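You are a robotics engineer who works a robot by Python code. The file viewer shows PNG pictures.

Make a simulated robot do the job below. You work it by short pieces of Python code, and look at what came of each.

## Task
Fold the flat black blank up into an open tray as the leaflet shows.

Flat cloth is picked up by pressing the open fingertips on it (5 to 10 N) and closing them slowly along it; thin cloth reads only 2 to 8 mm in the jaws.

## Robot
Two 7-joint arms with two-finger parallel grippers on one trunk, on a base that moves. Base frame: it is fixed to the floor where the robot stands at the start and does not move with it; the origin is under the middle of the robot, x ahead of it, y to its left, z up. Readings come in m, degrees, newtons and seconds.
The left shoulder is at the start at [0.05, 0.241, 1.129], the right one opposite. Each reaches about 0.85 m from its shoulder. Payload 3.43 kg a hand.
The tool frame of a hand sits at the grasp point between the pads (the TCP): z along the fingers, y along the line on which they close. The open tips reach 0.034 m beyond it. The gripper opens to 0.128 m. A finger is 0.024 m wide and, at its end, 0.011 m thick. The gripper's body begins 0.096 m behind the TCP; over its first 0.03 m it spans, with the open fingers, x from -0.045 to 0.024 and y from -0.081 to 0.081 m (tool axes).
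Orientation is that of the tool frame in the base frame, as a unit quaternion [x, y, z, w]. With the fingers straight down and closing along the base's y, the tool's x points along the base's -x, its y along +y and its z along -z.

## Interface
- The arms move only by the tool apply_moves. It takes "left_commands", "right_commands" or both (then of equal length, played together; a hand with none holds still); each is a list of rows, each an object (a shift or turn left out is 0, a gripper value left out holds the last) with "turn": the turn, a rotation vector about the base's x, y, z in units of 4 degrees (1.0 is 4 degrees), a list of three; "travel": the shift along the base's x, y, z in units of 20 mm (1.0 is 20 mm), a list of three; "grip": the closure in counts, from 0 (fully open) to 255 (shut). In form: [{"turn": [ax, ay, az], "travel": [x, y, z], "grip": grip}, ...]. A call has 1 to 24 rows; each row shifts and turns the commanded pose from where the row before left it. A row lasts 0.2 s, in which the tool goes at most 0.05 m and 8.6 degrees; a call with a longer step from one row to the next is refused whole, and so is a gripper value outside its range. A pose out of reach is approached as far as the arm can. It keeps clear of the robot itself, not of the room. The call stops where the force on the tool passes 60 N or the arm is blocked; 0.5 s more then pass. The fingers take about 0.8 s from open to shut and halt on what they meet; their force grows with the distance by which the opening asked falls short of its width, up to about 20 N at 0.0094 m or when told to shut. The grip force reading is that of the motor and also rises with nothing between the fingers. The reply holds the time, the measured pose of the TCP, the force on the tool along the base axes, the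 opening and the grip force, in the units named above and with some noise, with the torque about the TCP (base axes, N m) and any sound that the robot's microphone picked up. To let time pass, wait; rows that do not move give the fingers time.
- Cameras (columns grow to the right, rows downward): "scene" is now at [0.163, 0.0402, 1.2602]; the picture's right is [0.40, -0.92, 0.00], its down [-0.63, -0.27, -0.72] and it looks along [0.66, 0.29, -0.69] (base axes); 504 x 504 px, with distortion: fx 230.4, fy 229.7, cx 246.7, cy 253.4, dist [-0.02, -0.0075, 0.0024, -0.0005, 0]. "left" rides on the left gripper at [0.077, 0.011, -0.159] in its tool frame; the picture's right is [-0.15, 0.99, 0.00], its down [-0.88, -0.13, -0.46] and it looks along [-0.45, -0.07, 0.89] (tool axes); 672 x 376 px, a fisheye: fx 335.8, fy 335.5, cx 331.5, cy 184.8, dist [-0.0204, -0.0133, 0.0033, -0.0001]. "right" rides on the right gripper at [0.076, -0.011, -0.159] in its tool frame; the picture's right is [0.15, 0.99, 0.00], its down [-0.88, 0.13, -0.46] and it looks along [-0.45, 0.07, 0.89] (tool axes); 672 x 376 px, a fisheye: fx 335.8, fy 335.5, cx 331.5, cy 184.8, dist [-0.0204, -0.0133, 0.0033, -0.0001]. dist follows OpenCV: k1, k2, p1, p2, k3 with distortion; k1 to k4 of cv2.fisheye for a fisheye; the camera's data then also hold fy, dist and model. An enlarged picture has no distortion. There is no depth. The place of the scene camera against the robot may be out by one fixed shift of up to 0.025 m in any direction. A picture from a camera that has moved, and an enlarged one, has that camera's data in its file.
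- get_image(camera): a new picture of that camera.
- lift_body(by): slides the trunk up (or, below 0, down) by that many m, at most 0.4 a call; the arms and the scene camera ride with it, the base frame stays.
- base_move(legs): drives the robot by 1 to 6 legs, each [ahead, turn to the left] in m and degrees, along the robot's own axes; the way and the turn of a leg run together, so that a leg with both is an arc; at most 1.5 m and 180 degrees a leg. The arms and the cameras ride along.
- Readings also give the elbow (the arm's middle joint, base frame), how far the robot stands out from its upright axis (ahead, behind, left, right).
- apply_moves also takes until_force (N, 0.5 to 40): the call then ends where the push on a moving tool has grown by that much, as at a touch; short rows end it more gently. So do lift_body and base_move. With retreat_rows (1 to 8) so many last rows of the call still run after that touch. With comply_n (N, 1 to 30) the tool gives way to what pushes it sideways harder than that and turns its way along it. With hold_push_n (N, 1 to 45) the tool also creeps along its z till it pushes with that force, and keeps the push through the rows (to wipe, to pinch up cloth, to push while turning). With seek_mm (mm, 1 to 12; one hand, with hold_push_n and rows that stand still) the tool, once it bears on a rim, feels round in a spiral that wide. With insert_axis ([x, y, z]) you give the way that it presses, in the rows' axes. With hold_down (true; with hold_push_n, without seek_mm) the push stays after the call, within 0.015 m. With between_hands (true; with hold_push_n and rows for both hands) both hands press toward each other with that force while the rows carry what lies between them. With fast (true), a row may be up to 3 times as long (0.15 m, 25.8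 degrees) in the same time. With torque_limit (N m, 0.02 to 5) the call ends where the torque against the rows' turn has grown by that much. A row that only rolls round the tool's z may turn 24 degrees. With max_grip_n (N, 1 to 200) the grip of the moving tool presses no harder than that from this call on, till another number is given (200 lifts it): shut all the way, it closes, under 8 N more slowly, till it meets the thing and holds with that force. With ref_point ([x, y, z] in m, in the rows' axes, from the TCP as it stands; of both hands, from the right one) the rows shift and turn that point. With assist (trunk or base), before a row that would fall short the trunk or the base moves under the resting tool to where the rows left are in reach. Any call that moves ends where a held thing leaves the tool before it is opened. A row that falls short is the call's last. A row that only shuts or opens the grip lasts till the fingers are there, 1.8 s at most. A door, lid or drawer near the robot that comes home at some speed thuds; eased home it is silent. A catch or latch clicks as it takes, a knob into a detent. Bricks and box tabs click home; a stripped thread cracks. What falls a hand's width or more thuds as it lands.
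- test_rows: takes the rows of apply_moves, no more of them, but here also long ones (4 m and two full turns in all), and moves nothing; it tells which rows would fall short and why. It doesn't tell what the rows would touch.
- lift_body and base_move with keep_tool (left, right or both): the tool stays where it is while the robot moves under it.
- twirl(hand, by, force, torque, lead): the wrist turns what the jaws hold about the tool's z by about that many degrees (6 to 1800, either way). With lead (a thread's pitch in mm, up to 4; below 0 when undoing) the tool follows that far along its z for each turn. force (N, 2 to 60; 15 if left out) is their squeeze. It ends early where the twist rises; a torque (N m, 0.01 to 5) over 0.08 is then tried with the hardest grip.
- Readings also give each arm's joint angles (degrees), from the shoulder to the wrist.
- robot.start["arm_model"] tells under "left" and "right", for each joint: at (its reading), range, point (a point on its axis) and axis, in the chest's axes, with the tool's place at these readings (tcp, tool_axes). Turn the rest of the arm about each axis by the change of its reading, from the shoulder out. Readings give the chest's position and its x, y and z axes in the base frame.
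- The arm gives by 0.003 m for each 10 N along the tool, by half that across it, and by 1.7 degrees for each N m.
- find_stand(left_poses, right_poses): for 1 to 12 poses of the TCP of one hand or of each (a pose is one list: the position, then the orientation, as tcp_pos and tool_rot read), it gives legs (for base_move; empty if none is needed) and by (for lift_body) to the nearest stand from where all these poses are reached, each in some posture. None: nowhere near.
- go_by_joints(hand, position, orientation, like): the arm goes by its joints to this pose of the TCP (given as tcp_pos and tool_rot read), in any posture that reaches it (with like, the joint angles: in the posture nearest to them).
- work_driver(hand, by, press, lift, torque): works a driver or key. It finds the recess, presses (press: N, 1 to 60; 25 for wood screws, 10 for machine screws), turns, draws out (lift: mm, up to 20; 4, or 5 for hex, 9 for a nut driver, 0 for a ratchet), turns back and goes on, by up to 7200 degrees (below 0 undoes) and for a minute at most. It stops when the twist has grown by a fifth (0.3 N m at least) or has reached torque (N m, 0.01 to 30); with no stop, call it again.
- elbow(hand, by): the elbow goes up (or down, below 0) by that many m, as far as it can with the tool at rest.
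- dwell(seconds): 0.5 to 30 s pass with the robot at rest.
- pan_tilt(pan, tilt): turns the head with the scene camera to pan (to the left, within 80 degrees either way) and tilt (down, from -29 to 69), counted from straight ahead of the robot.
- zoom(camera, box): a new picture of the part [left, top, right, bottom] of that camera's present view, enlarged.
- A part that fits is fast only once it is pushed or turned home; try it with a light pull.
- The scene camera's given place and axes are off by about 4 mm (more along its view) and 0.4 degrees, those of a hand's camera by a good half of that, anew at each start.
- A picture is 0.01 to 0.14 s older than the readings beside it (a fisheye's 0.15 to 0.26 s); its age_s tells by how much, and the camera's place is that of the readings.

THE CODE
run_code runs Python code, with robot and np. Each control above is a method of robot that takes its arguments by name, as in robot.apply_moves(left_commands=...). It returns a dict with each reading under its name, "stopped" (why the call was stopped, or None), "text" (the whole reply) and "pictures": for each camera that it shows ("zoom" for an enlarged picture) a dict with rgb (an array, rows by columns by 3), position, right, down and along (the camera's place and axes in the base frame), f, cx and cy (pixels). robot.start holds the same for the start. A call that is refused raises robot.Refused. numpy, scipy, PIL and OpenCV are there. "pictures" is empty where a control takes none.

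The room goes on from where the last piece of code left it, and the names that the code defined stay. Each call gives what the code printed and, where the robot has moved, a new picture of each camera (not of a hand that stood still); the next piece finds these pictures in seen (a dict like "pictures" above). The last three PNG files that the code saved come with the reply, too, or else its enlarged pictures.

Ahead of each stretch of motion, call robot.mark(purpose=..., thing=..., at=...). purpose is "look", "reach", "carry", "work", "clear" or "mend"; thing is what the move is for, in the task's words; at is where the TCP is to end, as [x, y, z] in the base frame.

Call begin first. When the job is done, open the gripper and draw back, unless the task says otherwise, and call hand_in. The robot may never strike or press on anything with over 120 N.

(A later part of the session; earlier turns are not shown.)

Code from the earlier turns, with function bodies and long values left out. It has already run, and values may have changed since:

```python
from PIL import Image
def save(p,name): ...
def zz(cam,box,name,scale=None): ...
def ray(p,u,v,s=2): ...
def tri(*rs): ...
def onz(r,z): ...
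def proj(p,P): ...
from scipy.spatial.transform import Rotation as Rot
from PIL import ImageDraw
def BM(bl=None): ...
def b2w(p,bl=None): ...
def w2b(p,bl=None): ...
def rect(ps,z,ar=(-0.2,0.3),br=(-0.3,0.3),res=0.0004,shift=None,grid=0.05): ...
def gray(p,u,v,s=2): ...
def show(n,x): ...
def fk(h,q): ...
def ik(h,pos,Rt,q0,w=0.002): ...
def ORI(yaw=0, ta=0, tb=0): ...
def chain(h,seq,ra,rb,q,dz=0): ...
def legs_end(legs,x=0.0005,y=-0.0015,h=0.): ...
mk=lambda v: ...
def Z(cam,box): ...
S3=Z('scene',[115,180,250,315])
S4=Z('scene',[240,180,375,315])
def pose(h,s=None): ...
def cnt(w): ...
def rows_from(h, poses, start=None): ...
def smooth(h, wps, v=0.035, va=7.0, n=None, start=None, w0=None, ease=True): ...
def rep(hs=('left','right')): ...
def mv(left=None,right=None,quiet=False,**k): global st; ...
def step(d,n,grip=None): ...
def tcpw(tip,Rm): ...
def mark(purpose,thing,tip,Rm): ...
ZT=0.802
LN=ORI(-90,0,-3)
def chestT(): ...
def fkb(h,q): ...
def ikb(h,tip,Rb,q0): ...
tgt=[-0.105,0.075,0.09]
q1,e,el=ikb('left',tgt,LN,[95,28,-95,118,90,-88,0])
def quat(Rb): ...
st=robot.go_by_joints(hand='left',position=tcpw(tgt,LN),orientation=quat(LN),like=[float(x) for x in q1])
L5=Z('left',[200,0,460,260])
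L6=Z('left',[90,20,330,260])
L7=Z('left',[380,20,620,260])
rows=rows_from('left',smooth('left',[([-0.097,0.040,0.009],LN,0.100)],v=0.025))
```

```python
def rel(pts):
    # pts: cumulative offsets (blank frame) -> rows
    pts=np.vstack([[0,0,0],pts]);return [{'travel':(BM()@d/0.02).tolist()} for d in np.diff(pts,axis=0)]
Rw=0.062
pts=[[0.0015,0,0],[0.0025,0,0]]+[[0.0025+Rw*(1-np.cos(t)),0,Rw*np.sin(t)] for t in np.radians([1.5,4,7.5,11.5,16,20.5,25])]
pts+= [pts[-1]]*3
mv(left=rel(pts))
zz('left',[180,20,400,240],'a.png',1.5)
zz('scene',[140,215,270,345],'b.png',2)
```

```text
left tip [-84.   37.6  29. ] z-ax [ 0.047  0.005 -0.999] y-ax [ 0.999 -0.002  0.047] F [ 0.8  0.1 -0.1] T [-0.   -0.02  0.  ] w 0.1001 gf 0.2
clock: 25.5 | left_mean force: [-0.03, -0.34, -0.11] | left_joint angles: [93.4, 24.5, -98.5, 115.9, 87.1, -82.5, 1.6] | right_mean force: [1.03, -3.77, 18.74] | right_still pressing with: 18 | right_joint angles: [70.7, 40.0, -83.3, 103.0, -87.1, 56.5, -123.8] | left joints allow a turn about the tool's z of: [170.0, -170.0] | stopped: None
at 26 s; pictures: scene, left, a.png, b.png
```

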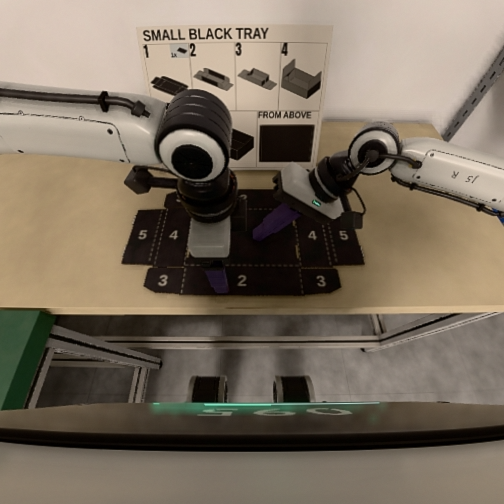

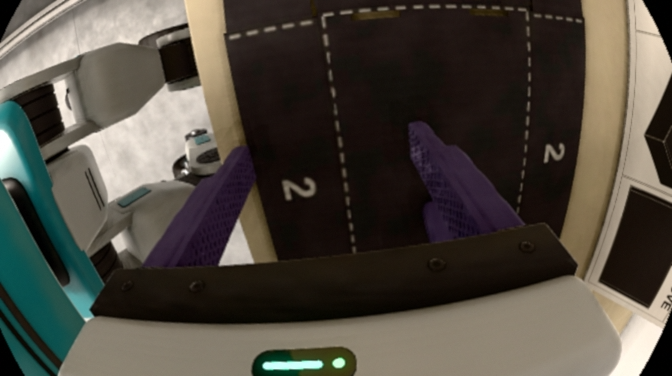

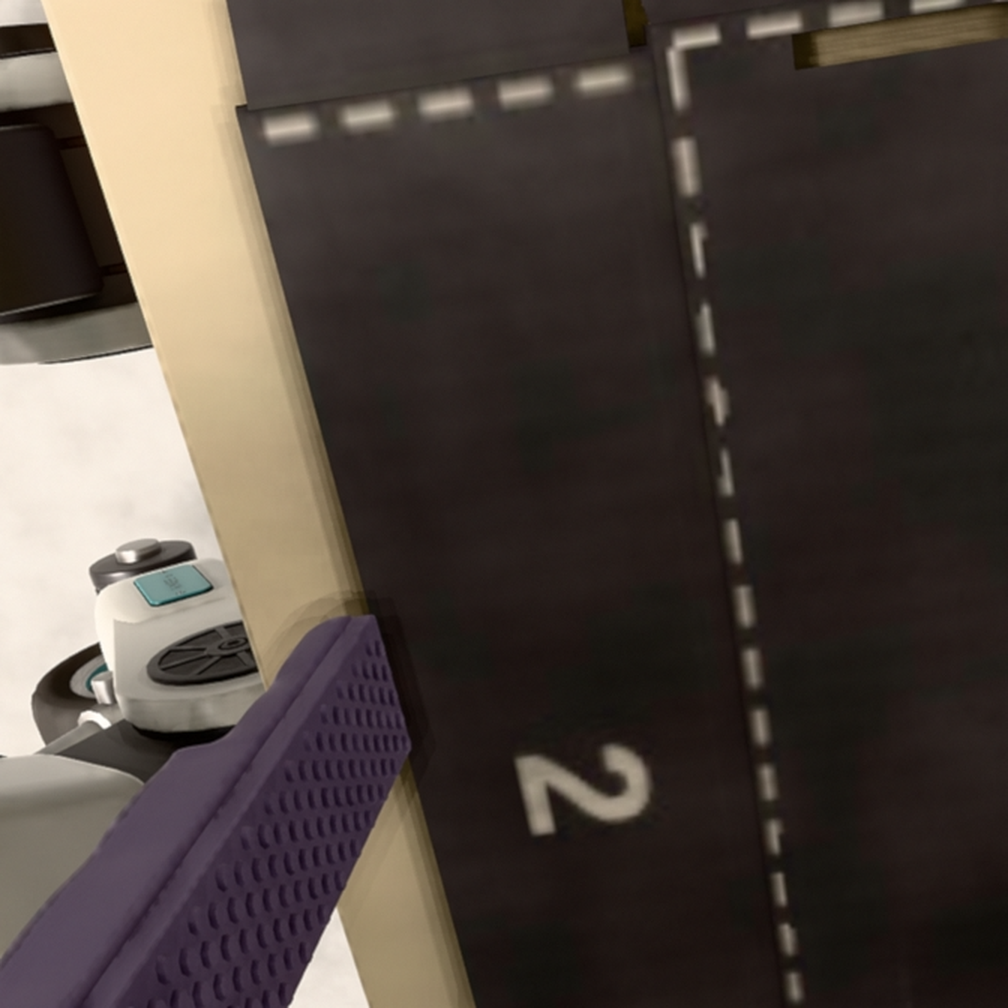

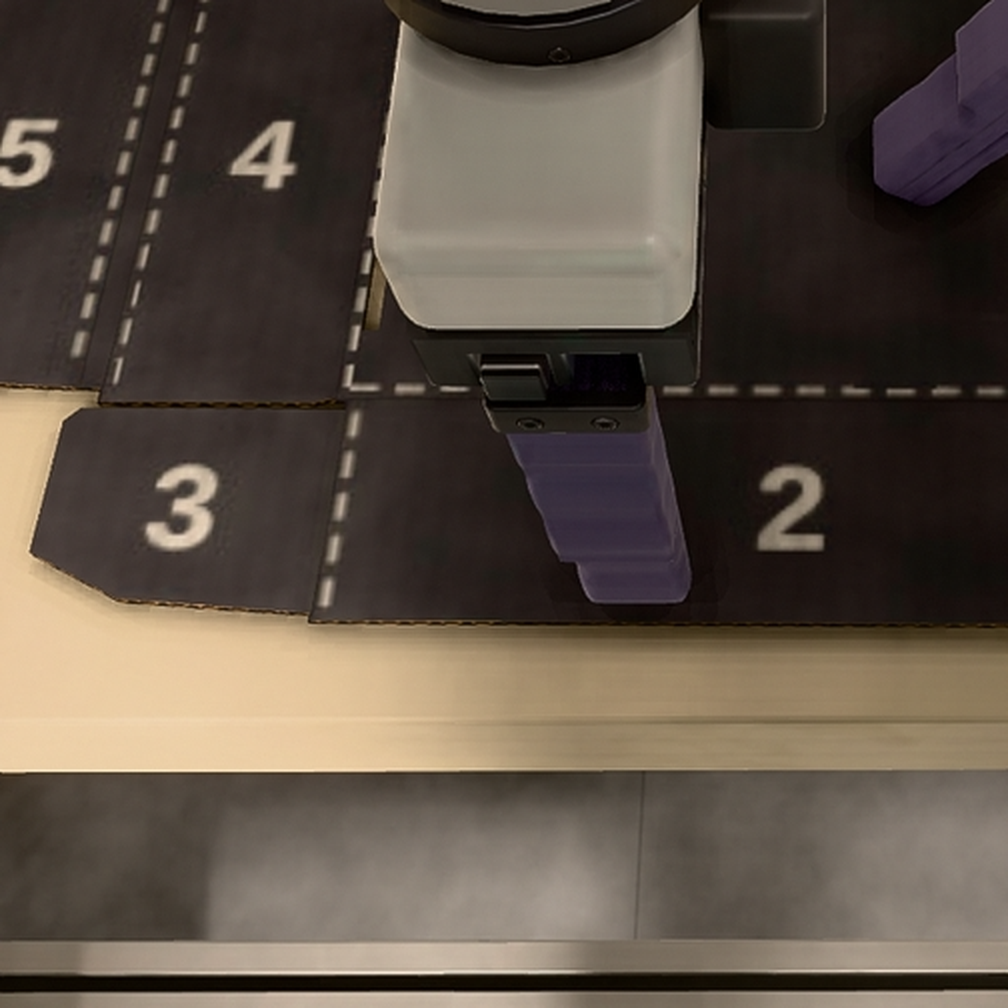

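```python
S5=Z('scene',[115,180,250,315]);S6=Z('scene',[240,180,375,315])
kw=dict(ar=(-0.18,-0.04),br=(-0.22,0.22),res=0.0003)
i1=rect([S3,S4],0.795,**kw);i2=rect([S5,S6],0.795,**kw)
im=Image.new('RGB',(i1.width,i1.height*2));im.paste(i1,(0,0));im.paste(i2,(0,i1.height));im.save('a.png')
R5=Z('right',[160,0,340,180]);R6=Z('right',[340,0,520,180])
Image.fromarray(robot.get_image(camera='right')['pictures']['right']['rgb']).resize((1344,752)).save('b.png')
print(S3['position'],S5['position'],S3['along'],S5['along'])
```

```text
[0.3132 0.1612 1.2343] [0.3119 0.1607 1.2301] [ 0.4911  0.0971 -0.8657] [ 0.4925  0.0973 -0.8649]
at 26 s; pictures: a.png, b.png
```

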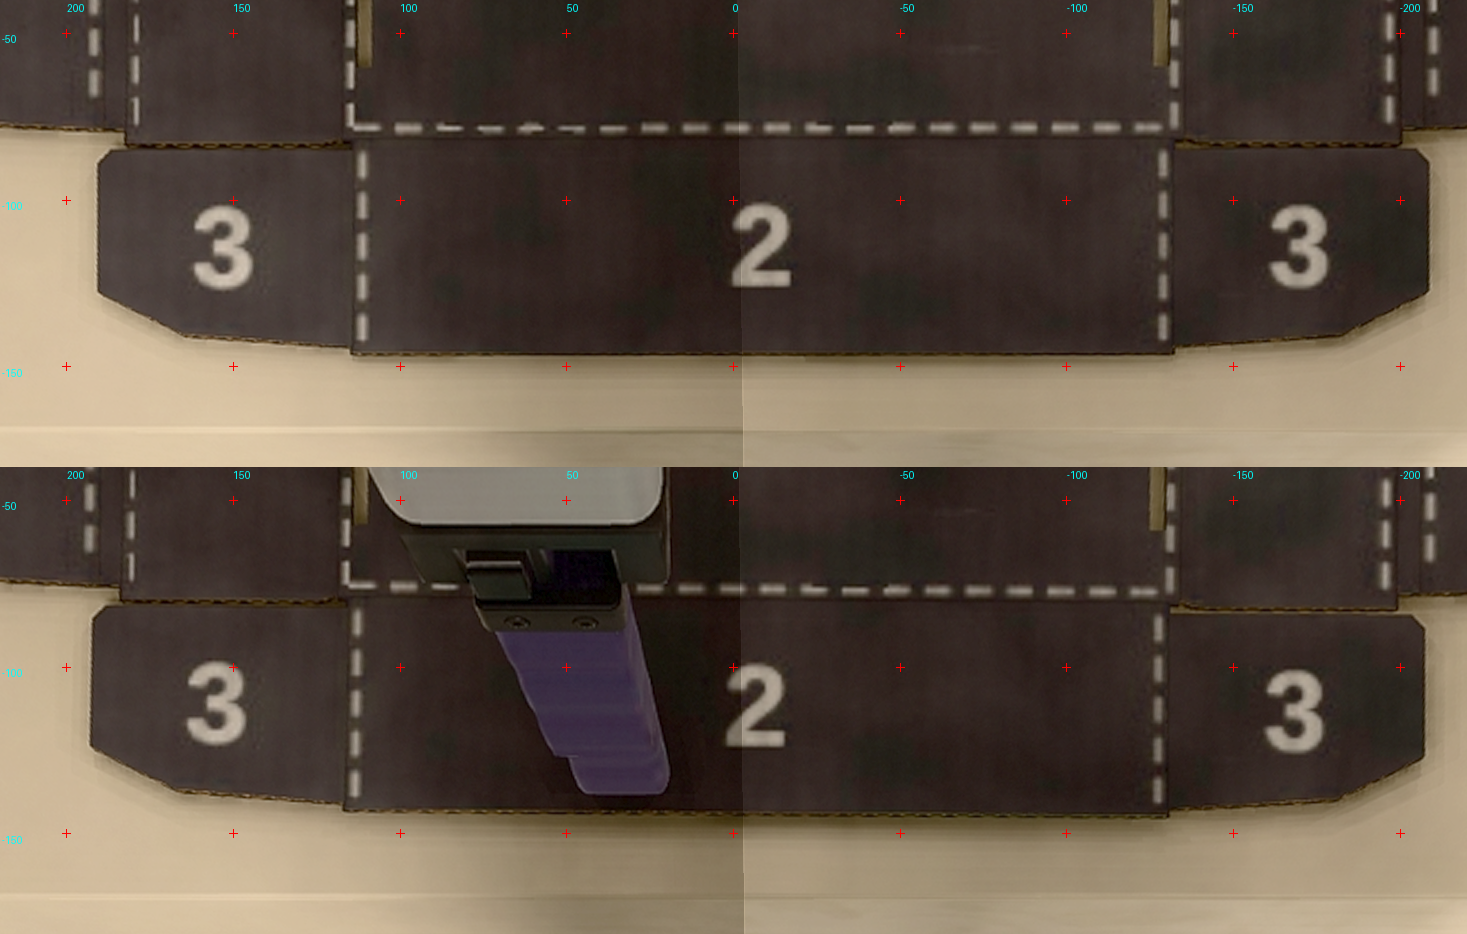

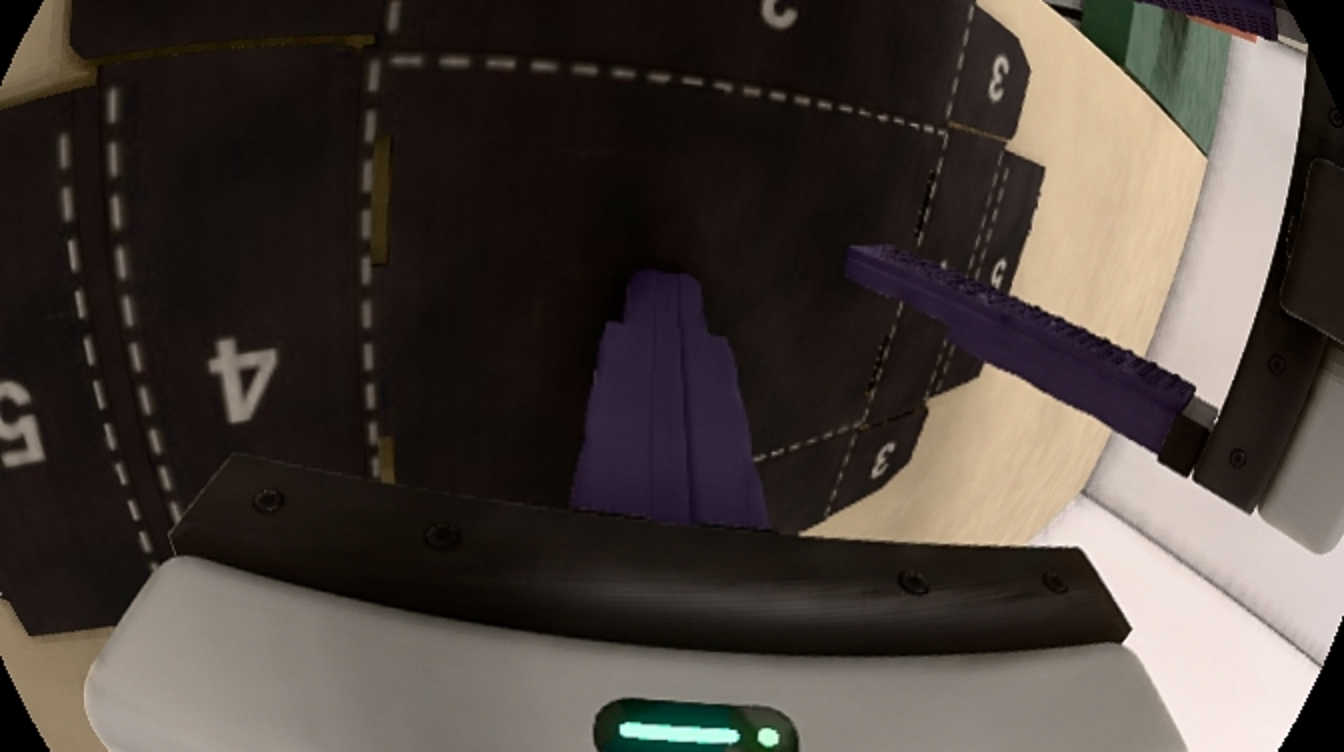

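```python
mark('mend','near long wall (2)',[-0.095,0.018,0.003],LN)
mv(right=step([0,0,0],3),hold_push_n=26,hold_down=True,insert_axis=[0,0,-1])
rows=rows_from('left',smooth('left',[([-0.0945,0.024,0.018],LN,None),([-0.0955,0.018,0.008],LN,None)],v=0.012))
print(len(rows),robot.test_rows(left_commands=rows)['text'])
mv(left=rows)
mv(left=step([0,0,-0.010],8),until_force=4)
zz('left',[200,100,320,220],'a.png',1.5)
```

```text
right tip [ -5.  -28.4   7.4] z-ax [ 0.006  0.587 -0.81 ] y-ax [-0.005  0.81   0.587] F [-2.4 -5.5 25.5] T [0.11 0.09 0.01] w 0.0 gf 15.1
clock: 26.3 | left_mean force: [0.06, 0.23, -0.01] | left_joint angles: [93.4, 24.5, -98.6, 115.9, 87.1, -82.5, 1.6] | right_mean force: [-0.28, -5.02, 22.57] | right_still pressing with: 26 | right_joint angles: [70.4, 40.0, -83.3, 102.9, -87.1, 56.2, -124.1] | right joints allow a turn about the tool's z of: [300.0, -40.0] | stopped: None
5 every row is in reach
left tip [-94.1  19.5   8.6] z-ax [ 0.046 -0.006 -0.999] y-ax [ 0.999 -0.     0.046] F [ 1.1 -0.2  0.3] T [-0.01 -0.03 -0.03] w 0.1001 gf 0.0
clock: 27.6 | left_joint angles: [90.9, 21.0, -100.0, 115.4, 84.0, -80.9, 5.1] | right_still pressing with: 26 | right_joint angles: [70.4, 40.0, -83.3, 102.9, -87.0, 56.3, -124.2] | left joints allow a turn about the tool's z of: [170.0, -170.0] | stopped: None
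left tip [-94.7  18.6   4.2] z-ax [ 0.049 -0.003 -0.999] y-ax [0.999 0.005 0.049] F [0.9 0.6 1.2] T [0.02 0.06 0.01] w 0.1001 gf 0.0
clock: 29.4 | left_joint angles: [90.4, 20.8, -100.4, 115.3, 83.1, -80.6, 5.6] | right_still pressing with: 26 | right_joint angles: [70.4, 40.0, -83.3, 102.8, -87.0, 56.2, -124.2] | left joints allow a turn about the tool's z of: [170.0, -170.0] | stopped in row 6 (left hand): the force on the tool changed by as much as was asked; the commanded pose now lies on the row's line, as far along as the tool got | stopped: stopped in row 6 (left hand): the force on the tool changed by as much as was asked; the commanded pose now lies on the row's line, as far along as the tool got
at 29 s; pictures: scene, left, a.png
```

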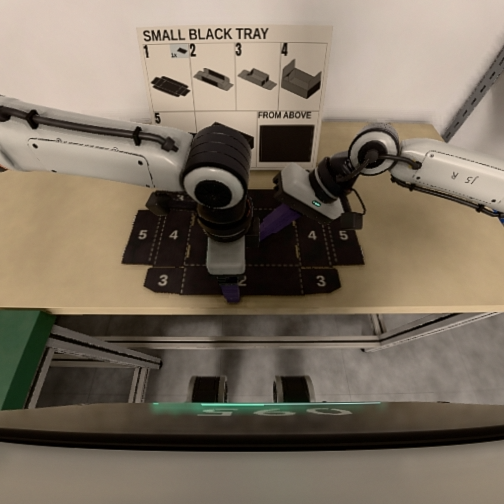

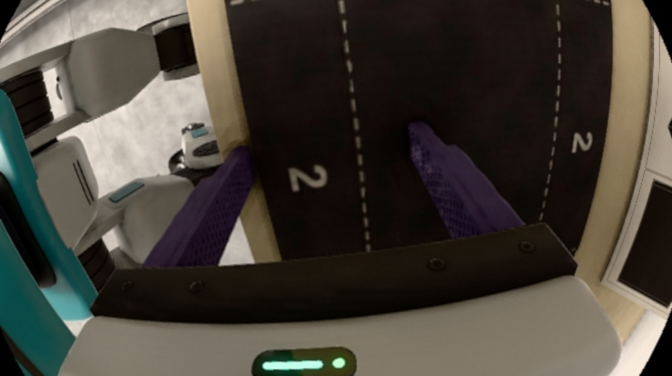

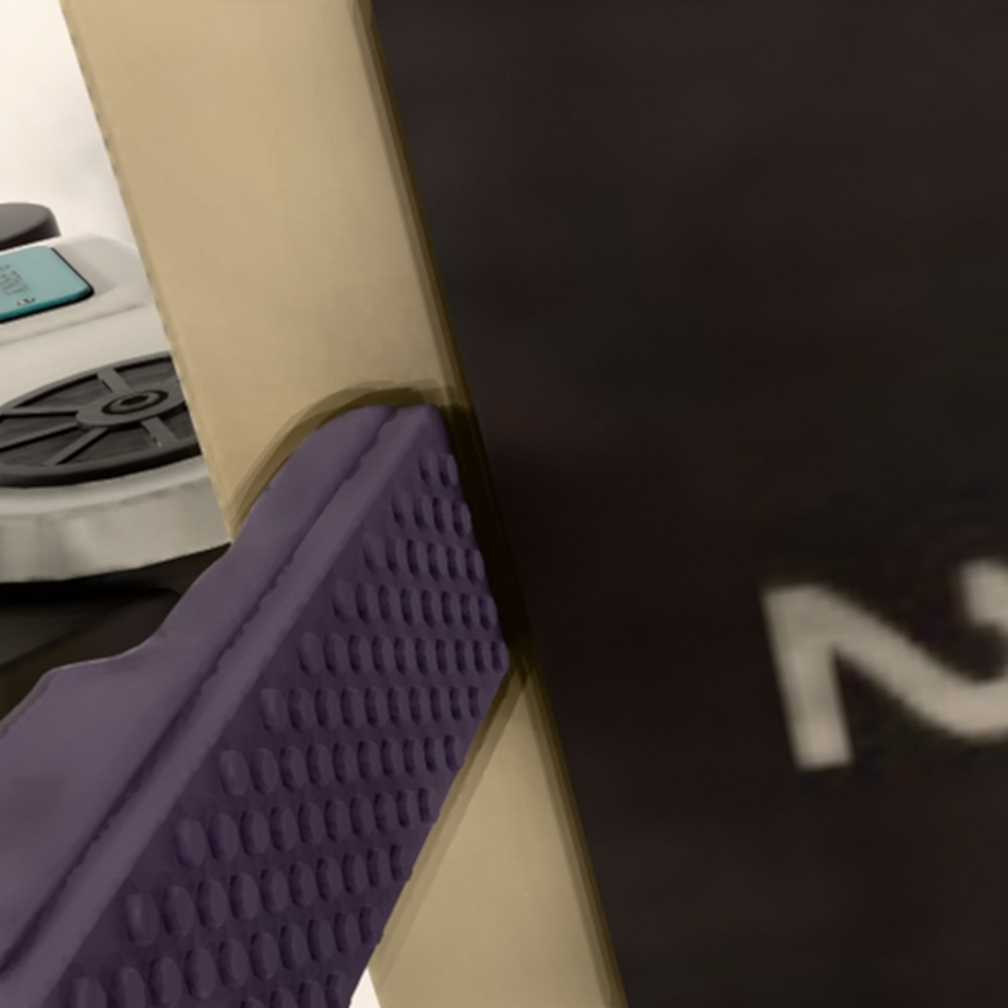

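```python
AX=lambda v:[float(x) for x in BM()@np.array(v,float)]
mark('work','near long wall (2)',[-0.005,0.018,0.042],LN)
mv(left=step([0,0,0],3),hold_push_n=8,insert_axis=AX([1,0,0]))
zz('left',[200,100,320,220],'a.png',1.5)
```

```text
left tip [-89.4  18.1   3.8] z-ax [ 0.037 -0.004 -0.999] y-ax [0.999 0.003 0.037] F [-7.2  0.6  0.7] T [ 0.04  0.27 -0.04] w 0.1024 gf 3.2
clock: 30.2 | left_mean force: [-2.81, -0.48, 0.48] | left_joint angles: [90.2, 20.8, -100.2, 113.8, 83.8, -80.6, 3.9] | right_mean force: [-0.02, -5.32, 24.66] | right_still pressing with: 26 | right_joint angles: [70.4, 40.0, -83.3, 102.8, -87.0, 56.2, -124.2] | left joints allow a turn about the tool's z of: [170.0, -170.0] | stopped: None
at 30 s; pictures: scene, left, a.png
```

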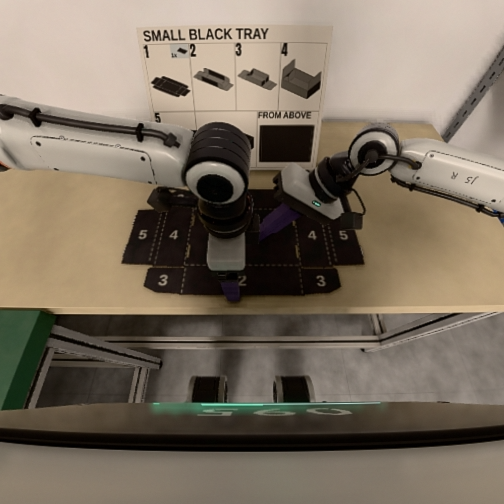

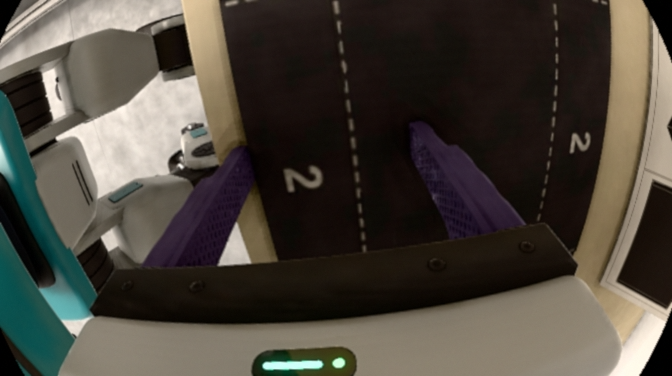

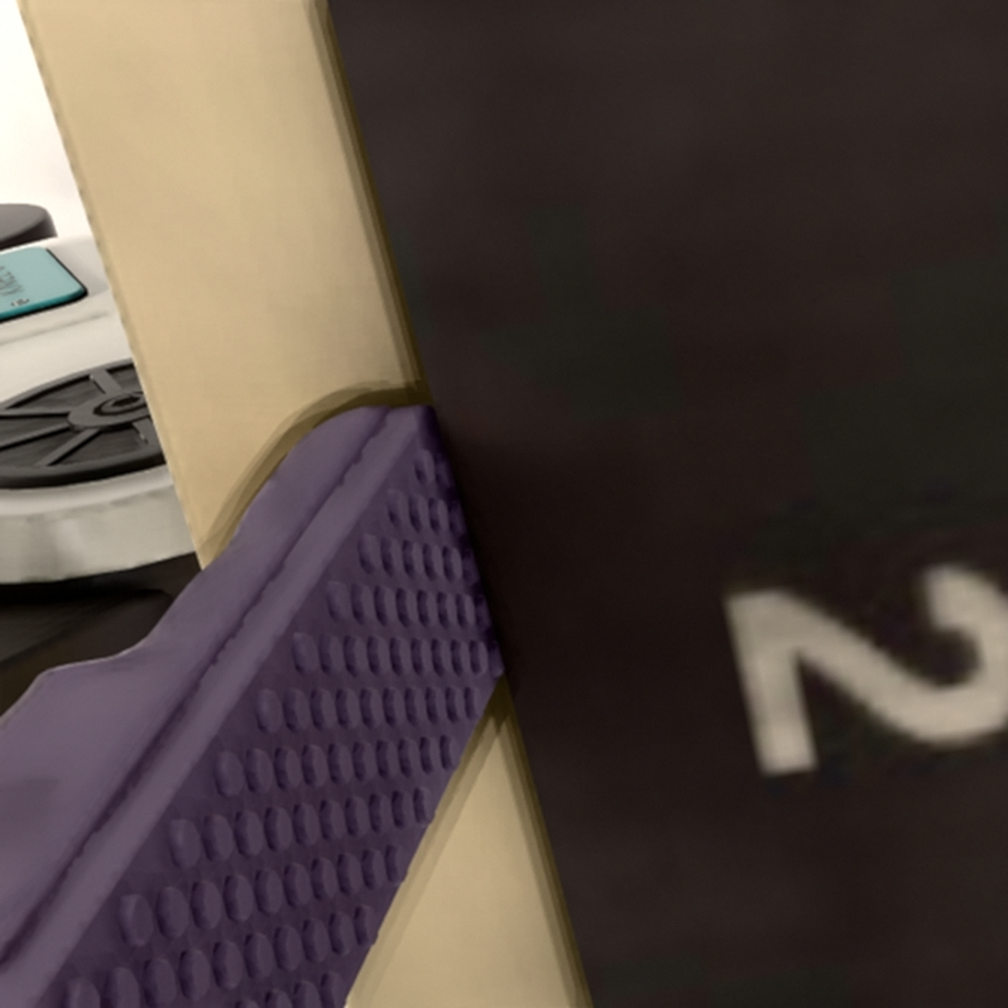

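```python
pts=[[Rw*(1-np.cos(t)),0,Rw*np.sin(t)] for t in np.radians([2,5,8,10.5])]
mv(left=rel(pts),hold_push_n=8,insert_axis=AX([1,0,0]))
zz('left',[200,100,320,220],'a.png',1.5)
```

```text
left tip [-87.5  19.1  14.2] z-ax [ 0.042 -0.001 -0.999] y-ax [ 0.999 -0.     0.042] F [-7.5 -0.  -2.6] T [ 0.05  0.14 -0.07] w 0.1025 gf 3.6
clock: 31.3 | left_joint angles: [91.1, 21.0, -99.2, 113.9, 85.0, -81.5, 3.4] | right_still pressing with: 26 | right_joint angles: [70.3, 40.1, -83.2, 102.9, -87.2, 55.9, -124.2] | left joints allow a turn about the tool's z of: [170.0, -170.0] | stopped: None
at 31 s; pictures: scene, left, a.png
```

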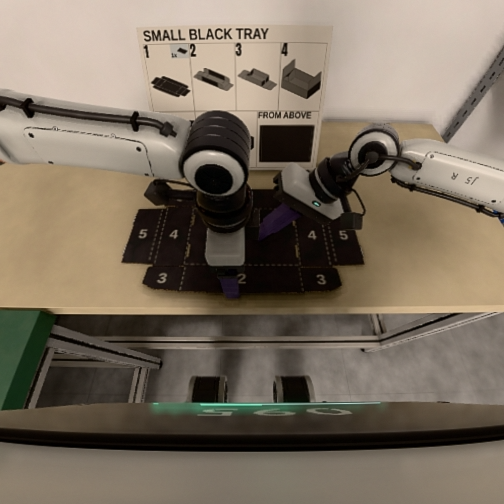

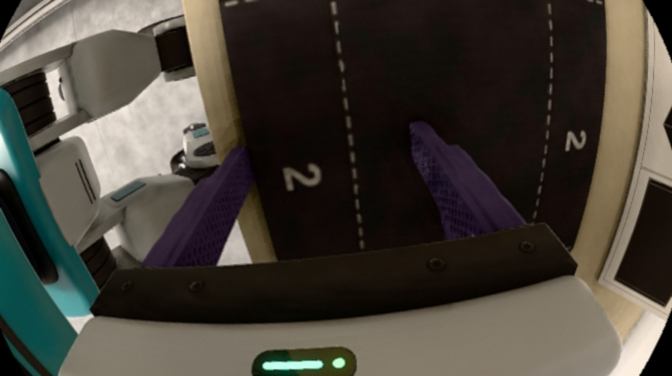

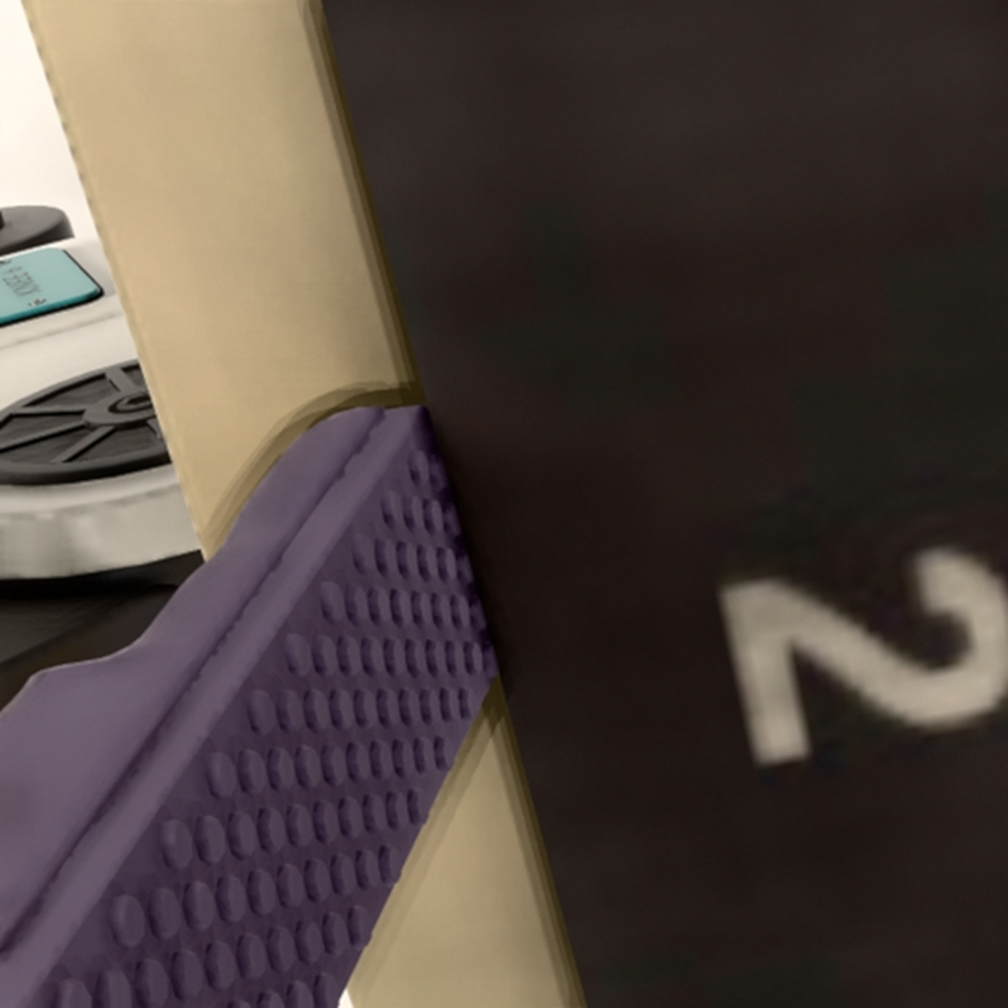

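```python
def arcpts(R_,a0,angs,dirv):
    f=lambda t:np.array(dirv,float)*R_*(1-np.cos(np.radians(t)))+np.array([0,0,R_*np.sin(np.radians(t))])
    return [f(t)-f(a0) for t in angs]
mv(left=rel(arcpts(Rw,10,[13,18,24,30,36,42],[1,0,0])),hold_push_n=10,insert_axis=AX([1,0,0]))
zz('left',[200,100,320,220],'a.png',1.5)
```

```text
left tip [-71.3  17.7  45. ] z-ax [ 0.051 -0.005 -0.999] y-ax [0.999 0.004 0.051] F [ 0.8  0.  -0.5] T [ 0.01 -0.   -0.01] w 0.1003 gf 0.1
clock: 33.0 | left_joint angles: [93.9, 21.3, -96.0, 111.7, 88.9, -84.2, 0.8] | right_still pressing with: 26 | right_joint angles: [70.3, 40.2, -83.2, 102.9, -87.2, 55.8, -124.2] | left joints allow a turn about the tool's z of: [170.0, -170.0] | stopped: None
at 33 s; pictures: scene, left, a.png
```

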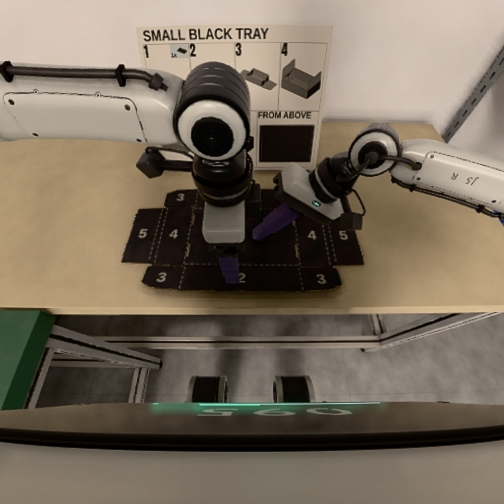

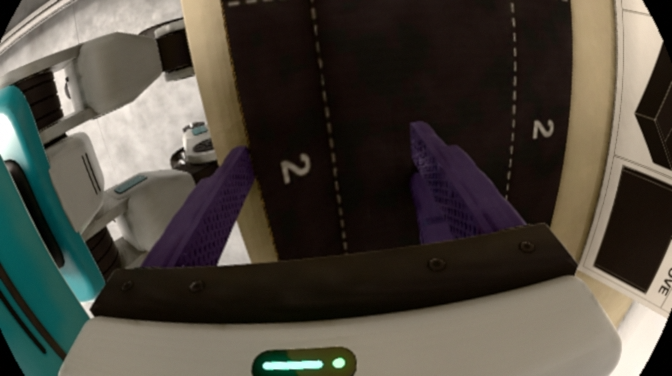

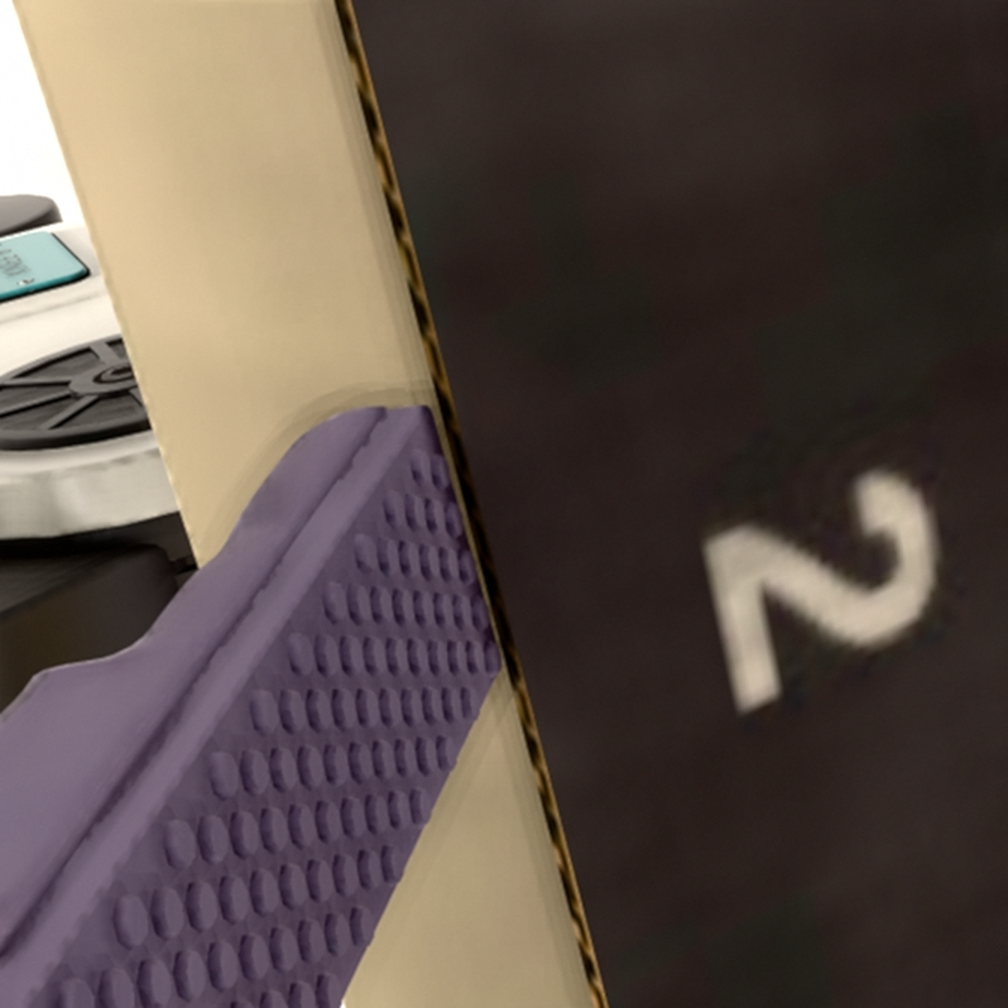

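```python
Z0=0.8005;TH=0.0027;ZT=Z0+TH
SSH=BM()@np.array([0.0097,0.0111,-0.0065])
def ZS(box):
    p=dict(Z('scene',box));p['position']=np.array(p['position'])+SSH;return p
def rotab(p,axis,ang):
    T=np.eye(4);Rm=Rot.from_rotvec(np.array(axis,float)*np.radians(ang)).as_matrix();T[:3,:3]=Rm;T[:3,3]=np.array(p)-Rm@np.array(p);return T
HZ=1.35
def model(s,zs=(2.7,)):
    # s: dict of angles; mm, box frame; returns {name: Nx3 polygon (m, blank frame)}
    G=rotab([0,0,0],[0,0,1],s.get('yaw',0));G[:3,3]=[s.get('da',0),s.get('db',0),0]
    out={}
    def add(n,T,poly):
        for i,z in enumerate(zs):
            P=np.array([[x,y,z,1] for x,y in poly])@(G@T).T;out[n+('' if i==0 else '_')]=P[:,:3]/1000
    add('base',np.eye(4),[(-78.5,-121.7),(78.5,-121.7),(78.5,121.7),(-78.5,121.7)])
    for wn,sa in (('N',-1),('F',1)):
        Tw=rotab([sa*78.5,0,HZ],[0,-sa,0],s.get(wn,0))
        add(wn,Tw,[(sa*78.5,-119.3),(sa*141,-119.3),(sa*141,119.3),(sa*78.5,119.3)])
        for en,sb in (('L',1),('R',-1)):
            Te=Tw@rotab([0,sb*119.3,HZ],[sb,0,0],s.get(wn+en,0))
            add(wn+en,Te,[(sa*x,sb*y) for x,y in [(81.6,119.3),(138.7,119.3),(135.8,169),(123.2,193),(85.5,193),(81.6,189)]])
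    for en,sb in (('L',1),('R',-1)):
        T4=rotab([0,sb*121.7,HZ],[sb,0,0],s.get('4'+en,0))
        add('4'+en,T4,[(-80,sb*121.7),(80,sb*121.7),(80,sb*185.1),(-80,sb*185.1)])
        Ts=T4@rotab([0,sb*185.1,HZ],[sb,0,0],s.get('s'+en,0))
        T5=Ts@rotab([0,sb*191.5,HZ],[sb,0,0],s.get('5'+en,0))
        add('5'+en,T5,[(x,sb*y) for x,y in [(-75.8,191.5),(75.8,191.5),(73,252),(57,252),(55,255.3),(28,255.3),(26,252),(-26,252),(-28,255.3),(-55,255.3),(-57,252),(-73,252)]])
        for sa in (1,-1): add('slot'+en+str(sa),np.eye(4),[(sa*25.5,sb*113.5),(sa*57.5,sb*113.5),(sa*57.5,sb*117.7),(sa*25.5,sb*117.7)])
    return out
def overlay(p,s,name=None,scale=2,only=None,gam=0.7):
    im=Image.fromarray((255*(p['rgb']/255.)**gam).astype(np.uint8));im=im.resize((int(im.width*scale),int(im.height*scale)),Image.LANCZOS);d=ImageDraw.Draw(im)
    if s is not None:
      for n,P in model(s).items():
        if only and n not in only:continue
        Q=np.vstack([np.linspace(P[i],P[(i+1)%len(P)],8) for i in range(len(P))])
        Qw=b2w(Q+[0,0,Z0])
        if ((Qw-p['position'])@p['along']).min()<0.01 and p.get('model')!='fisheye':continue
        uv=(proj(p,Qw)+0.5)*scale-0.5
        d.line([tuple(x) for x in uv],fill=(0,255,0),width=1)
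    if name:im.save(name)
    return im
BX={'da':1.5,'db':2.5,'yaw':-0.5,'N':18}
overlay(ZS([115,190,250,325]),BX,'a.png');overlay(ZS([240,190,375,325]),BX,'b.png')
overlay(Z('left',[200,0,420,220]),BX,'c.png',1.5)
```

```text
at 33 s; pictures: a.png, b.png, c.png
```

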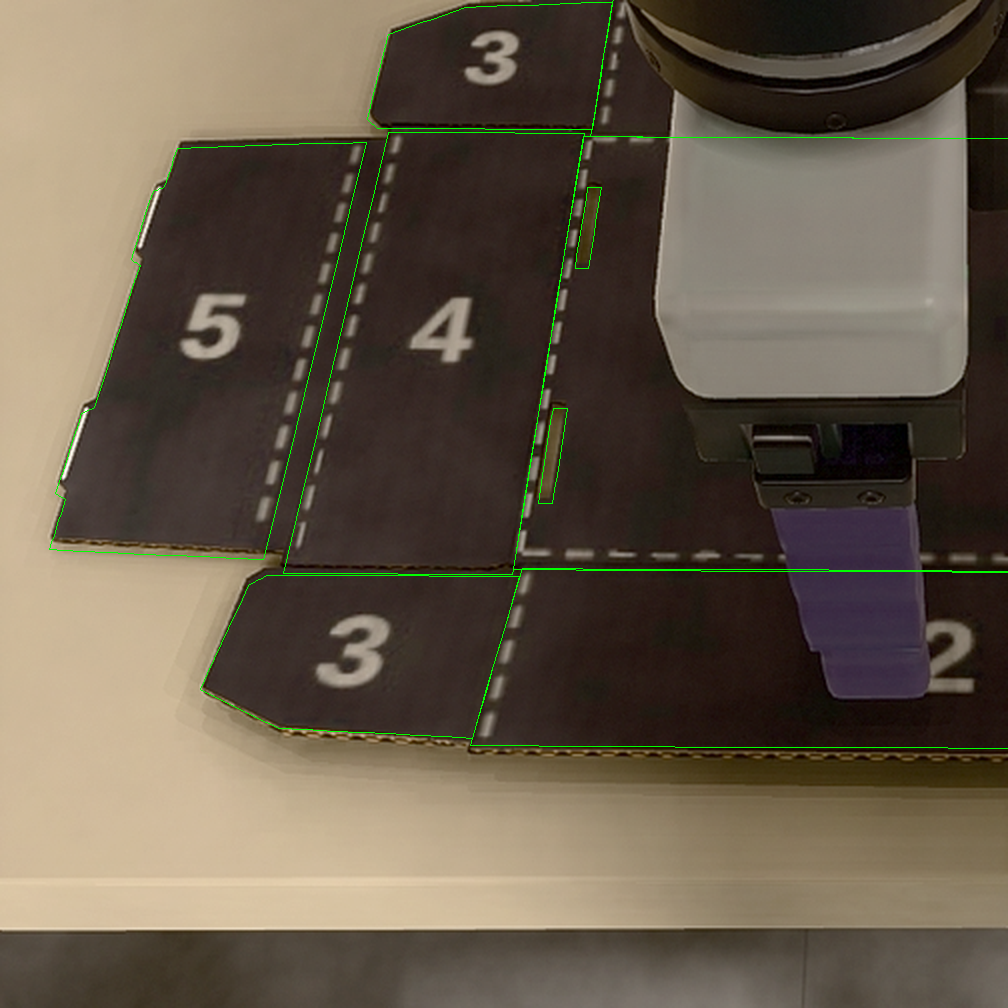

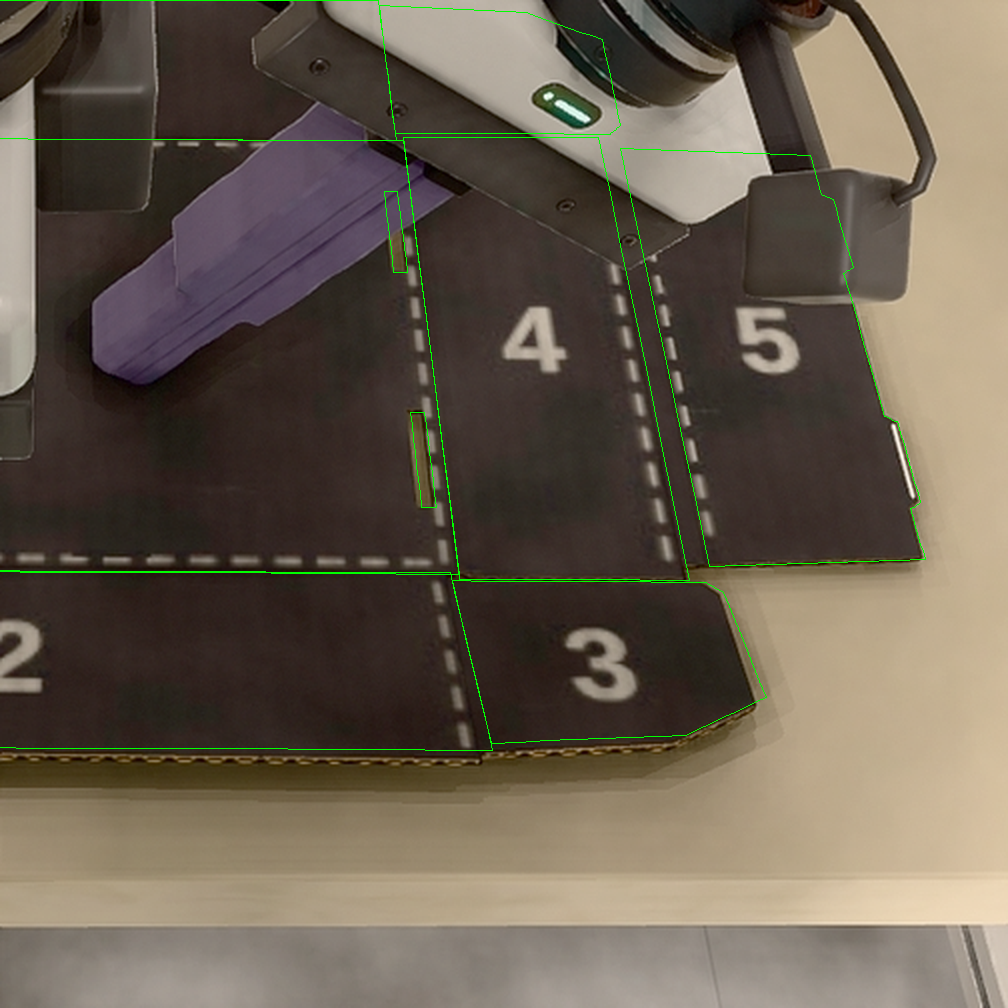

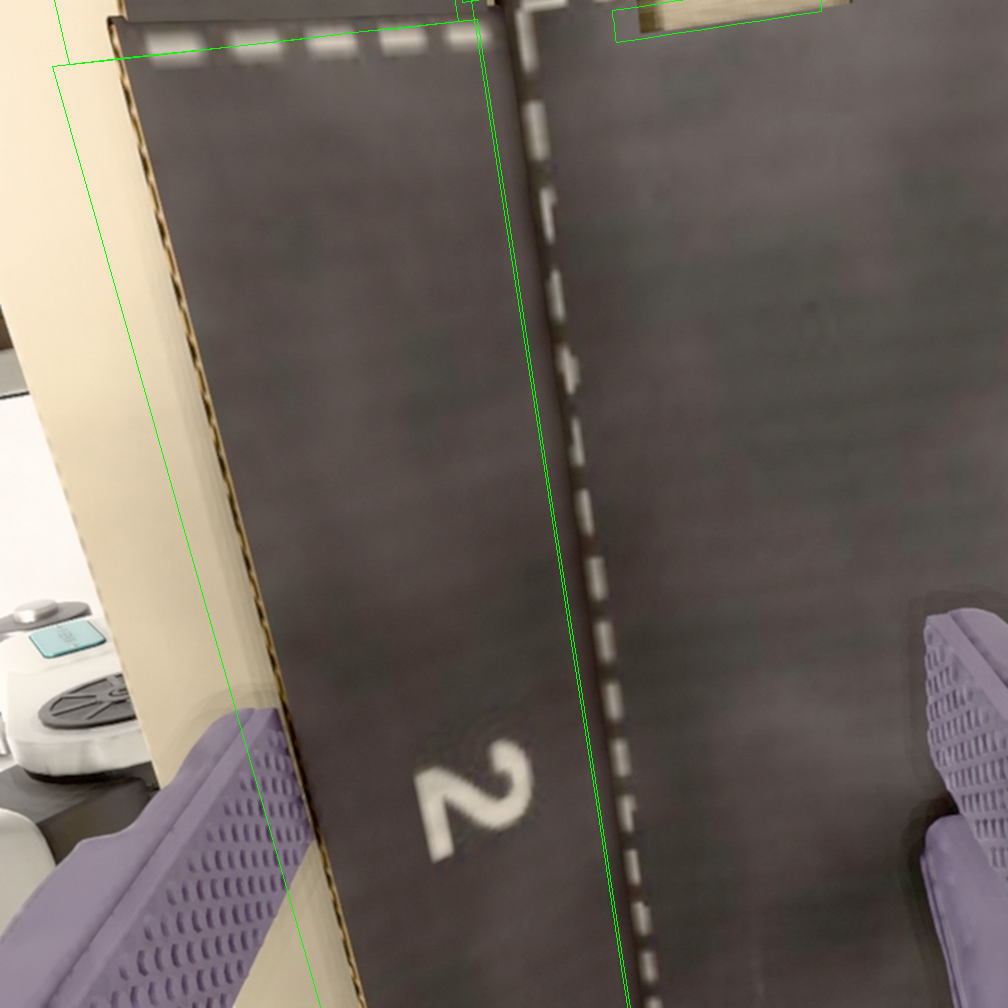

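```python
def bp(p,u,v,z,s=2):
    o,d=gray(p,u,v,s);q=w2b(onz((o,d),Z0+z));q[2]-=Z0;return np.round(q*1000,1)
pa=ZS([115,190,250,325]);pb=ZS([240,190,375,325]);pl=Z('left',[200,0,420,220])
print('table edge scene',bp(pa,100,878,0),bp(pa,900,879,0),bp(pb,900,876,0))
print('table edge left',bp(pl,0,300,0,1.5),bp(pl,155,780,0,1.5))
print('dash scene',bp(pa,700,556,TH),bp(pb,300,561,TH),'left',bp(pl,535,120,TH,1.5),bp(pl,645,920,TH,1.5))
x=tri(gray(pa,470,746),gray(pl,120,19,1.5));print(w2b(x[0])-[0,0,Z0],x[1])
x=tri(gray(pa,521,553),gray(pl,522,6,1.5));print(w2b(x[0])-[0,0,Z0],x[1])
print(pl['position'],pa['position'],st['chest position'],st['chest axes'],st['robot x, y, heading'])
t,Rm=pose('left');print(t,(w2b(pl['position'])-w2b(st['left_tcp_pos']))@Rm)
```

```text
table edge scene [-161.8  218.4    0. ] [-162.6   15.9    0. ] [-162.6 -220.4    0. ]
table edge left [-160.9   95.1    0. ] [-161.8    7.9    0. ]
dash scene [-71.8  73.4   2.7] [-73.9 -74.7   2.7] left [-69.1 108.1   2.7] [-71.1 -38.2   2.7]
[-0.1283  0.1292  0.004 ] [0.0005, 0.0005]
[-0.0687  0.1241 -0.001 ] [0.0005, 0.0005]
[0.5151 0.3156 1.0382] [0.319  0.1734 1.2238] [0.1652, 0.1308, 1.1242] [[0.9811, 0.1934, 0.0018], [-0.1934, 0.9811, 0.0003], [-0.0017, -0.0006, 1.0]] [0.1672, 0.137, 11.4]
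[-0.0713  0.0177  0.0435] [ 0.0775  0.011  -0.1602]
at 33 s; pictures: 079_zoom.png, 080_zoom.png, 081_zoom.png
```

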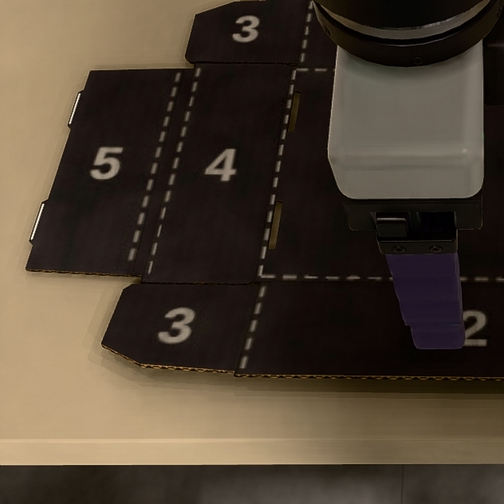

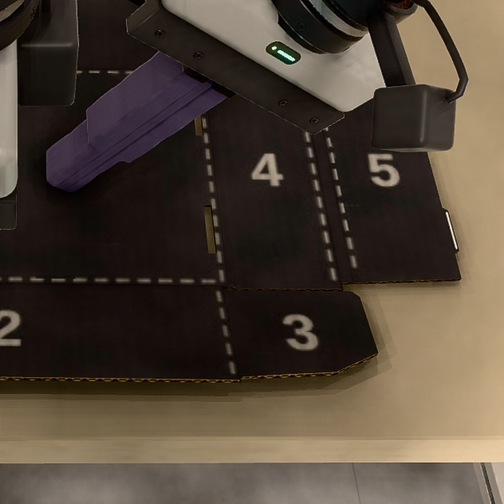

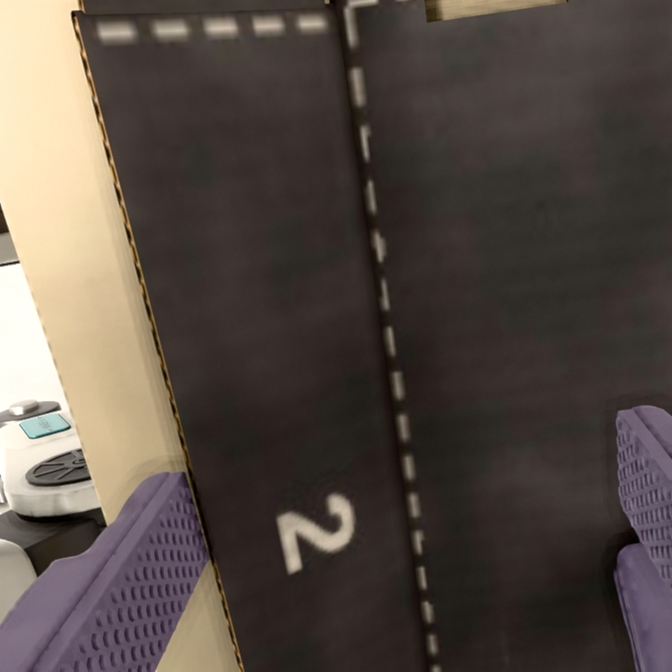

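```python
st=robot.dwell(seconds=0.5);rep()
BX={'da':2.5,'db':2.5,'yaw':-0.8,'N':18}
pa=ZS([115,190,250,325]);overlay(pa,BX,'a.png')
pl=Z('left',[200,0,420,220]);overlay(pl,BX,'c.png',1.5)
```

```text
left tip [-71.5  17.8  43.5] z-ax [ 0.052 -0.004 -0.999] y-ax [0.999 0.003 0.052] F [ 0.6 -0.5 -0.9] T [-0.01 -0.02  0.02] w 0.1003 gf 0.1
right tip [ -4.4 -27.2   6. ] z-ax [ 0.012  0.589 -0.808] y-ax [-0.005  0.808  0.589] F [ 0.1 -3.8 27. ] T [ 0.18  0.05 -0.01] w 0.0 gf 15.1
clock: 33.5 | left_mean force: [-0.2, 0.05, 0.13] | left_joint angles: [93.9, 21.3, -96.0, 111.9, 88.8, -84.2, 0.9] | right_mean force: [0.85, -3.92, 26.4] | right_still pressing with: 26 | right_joint angles: [70.3, 40.1, -83.2, 102.8, -87.0, 55.9, -124.3] | stopped: None
at 34 s; pictures: scene, a.png, c.png
```

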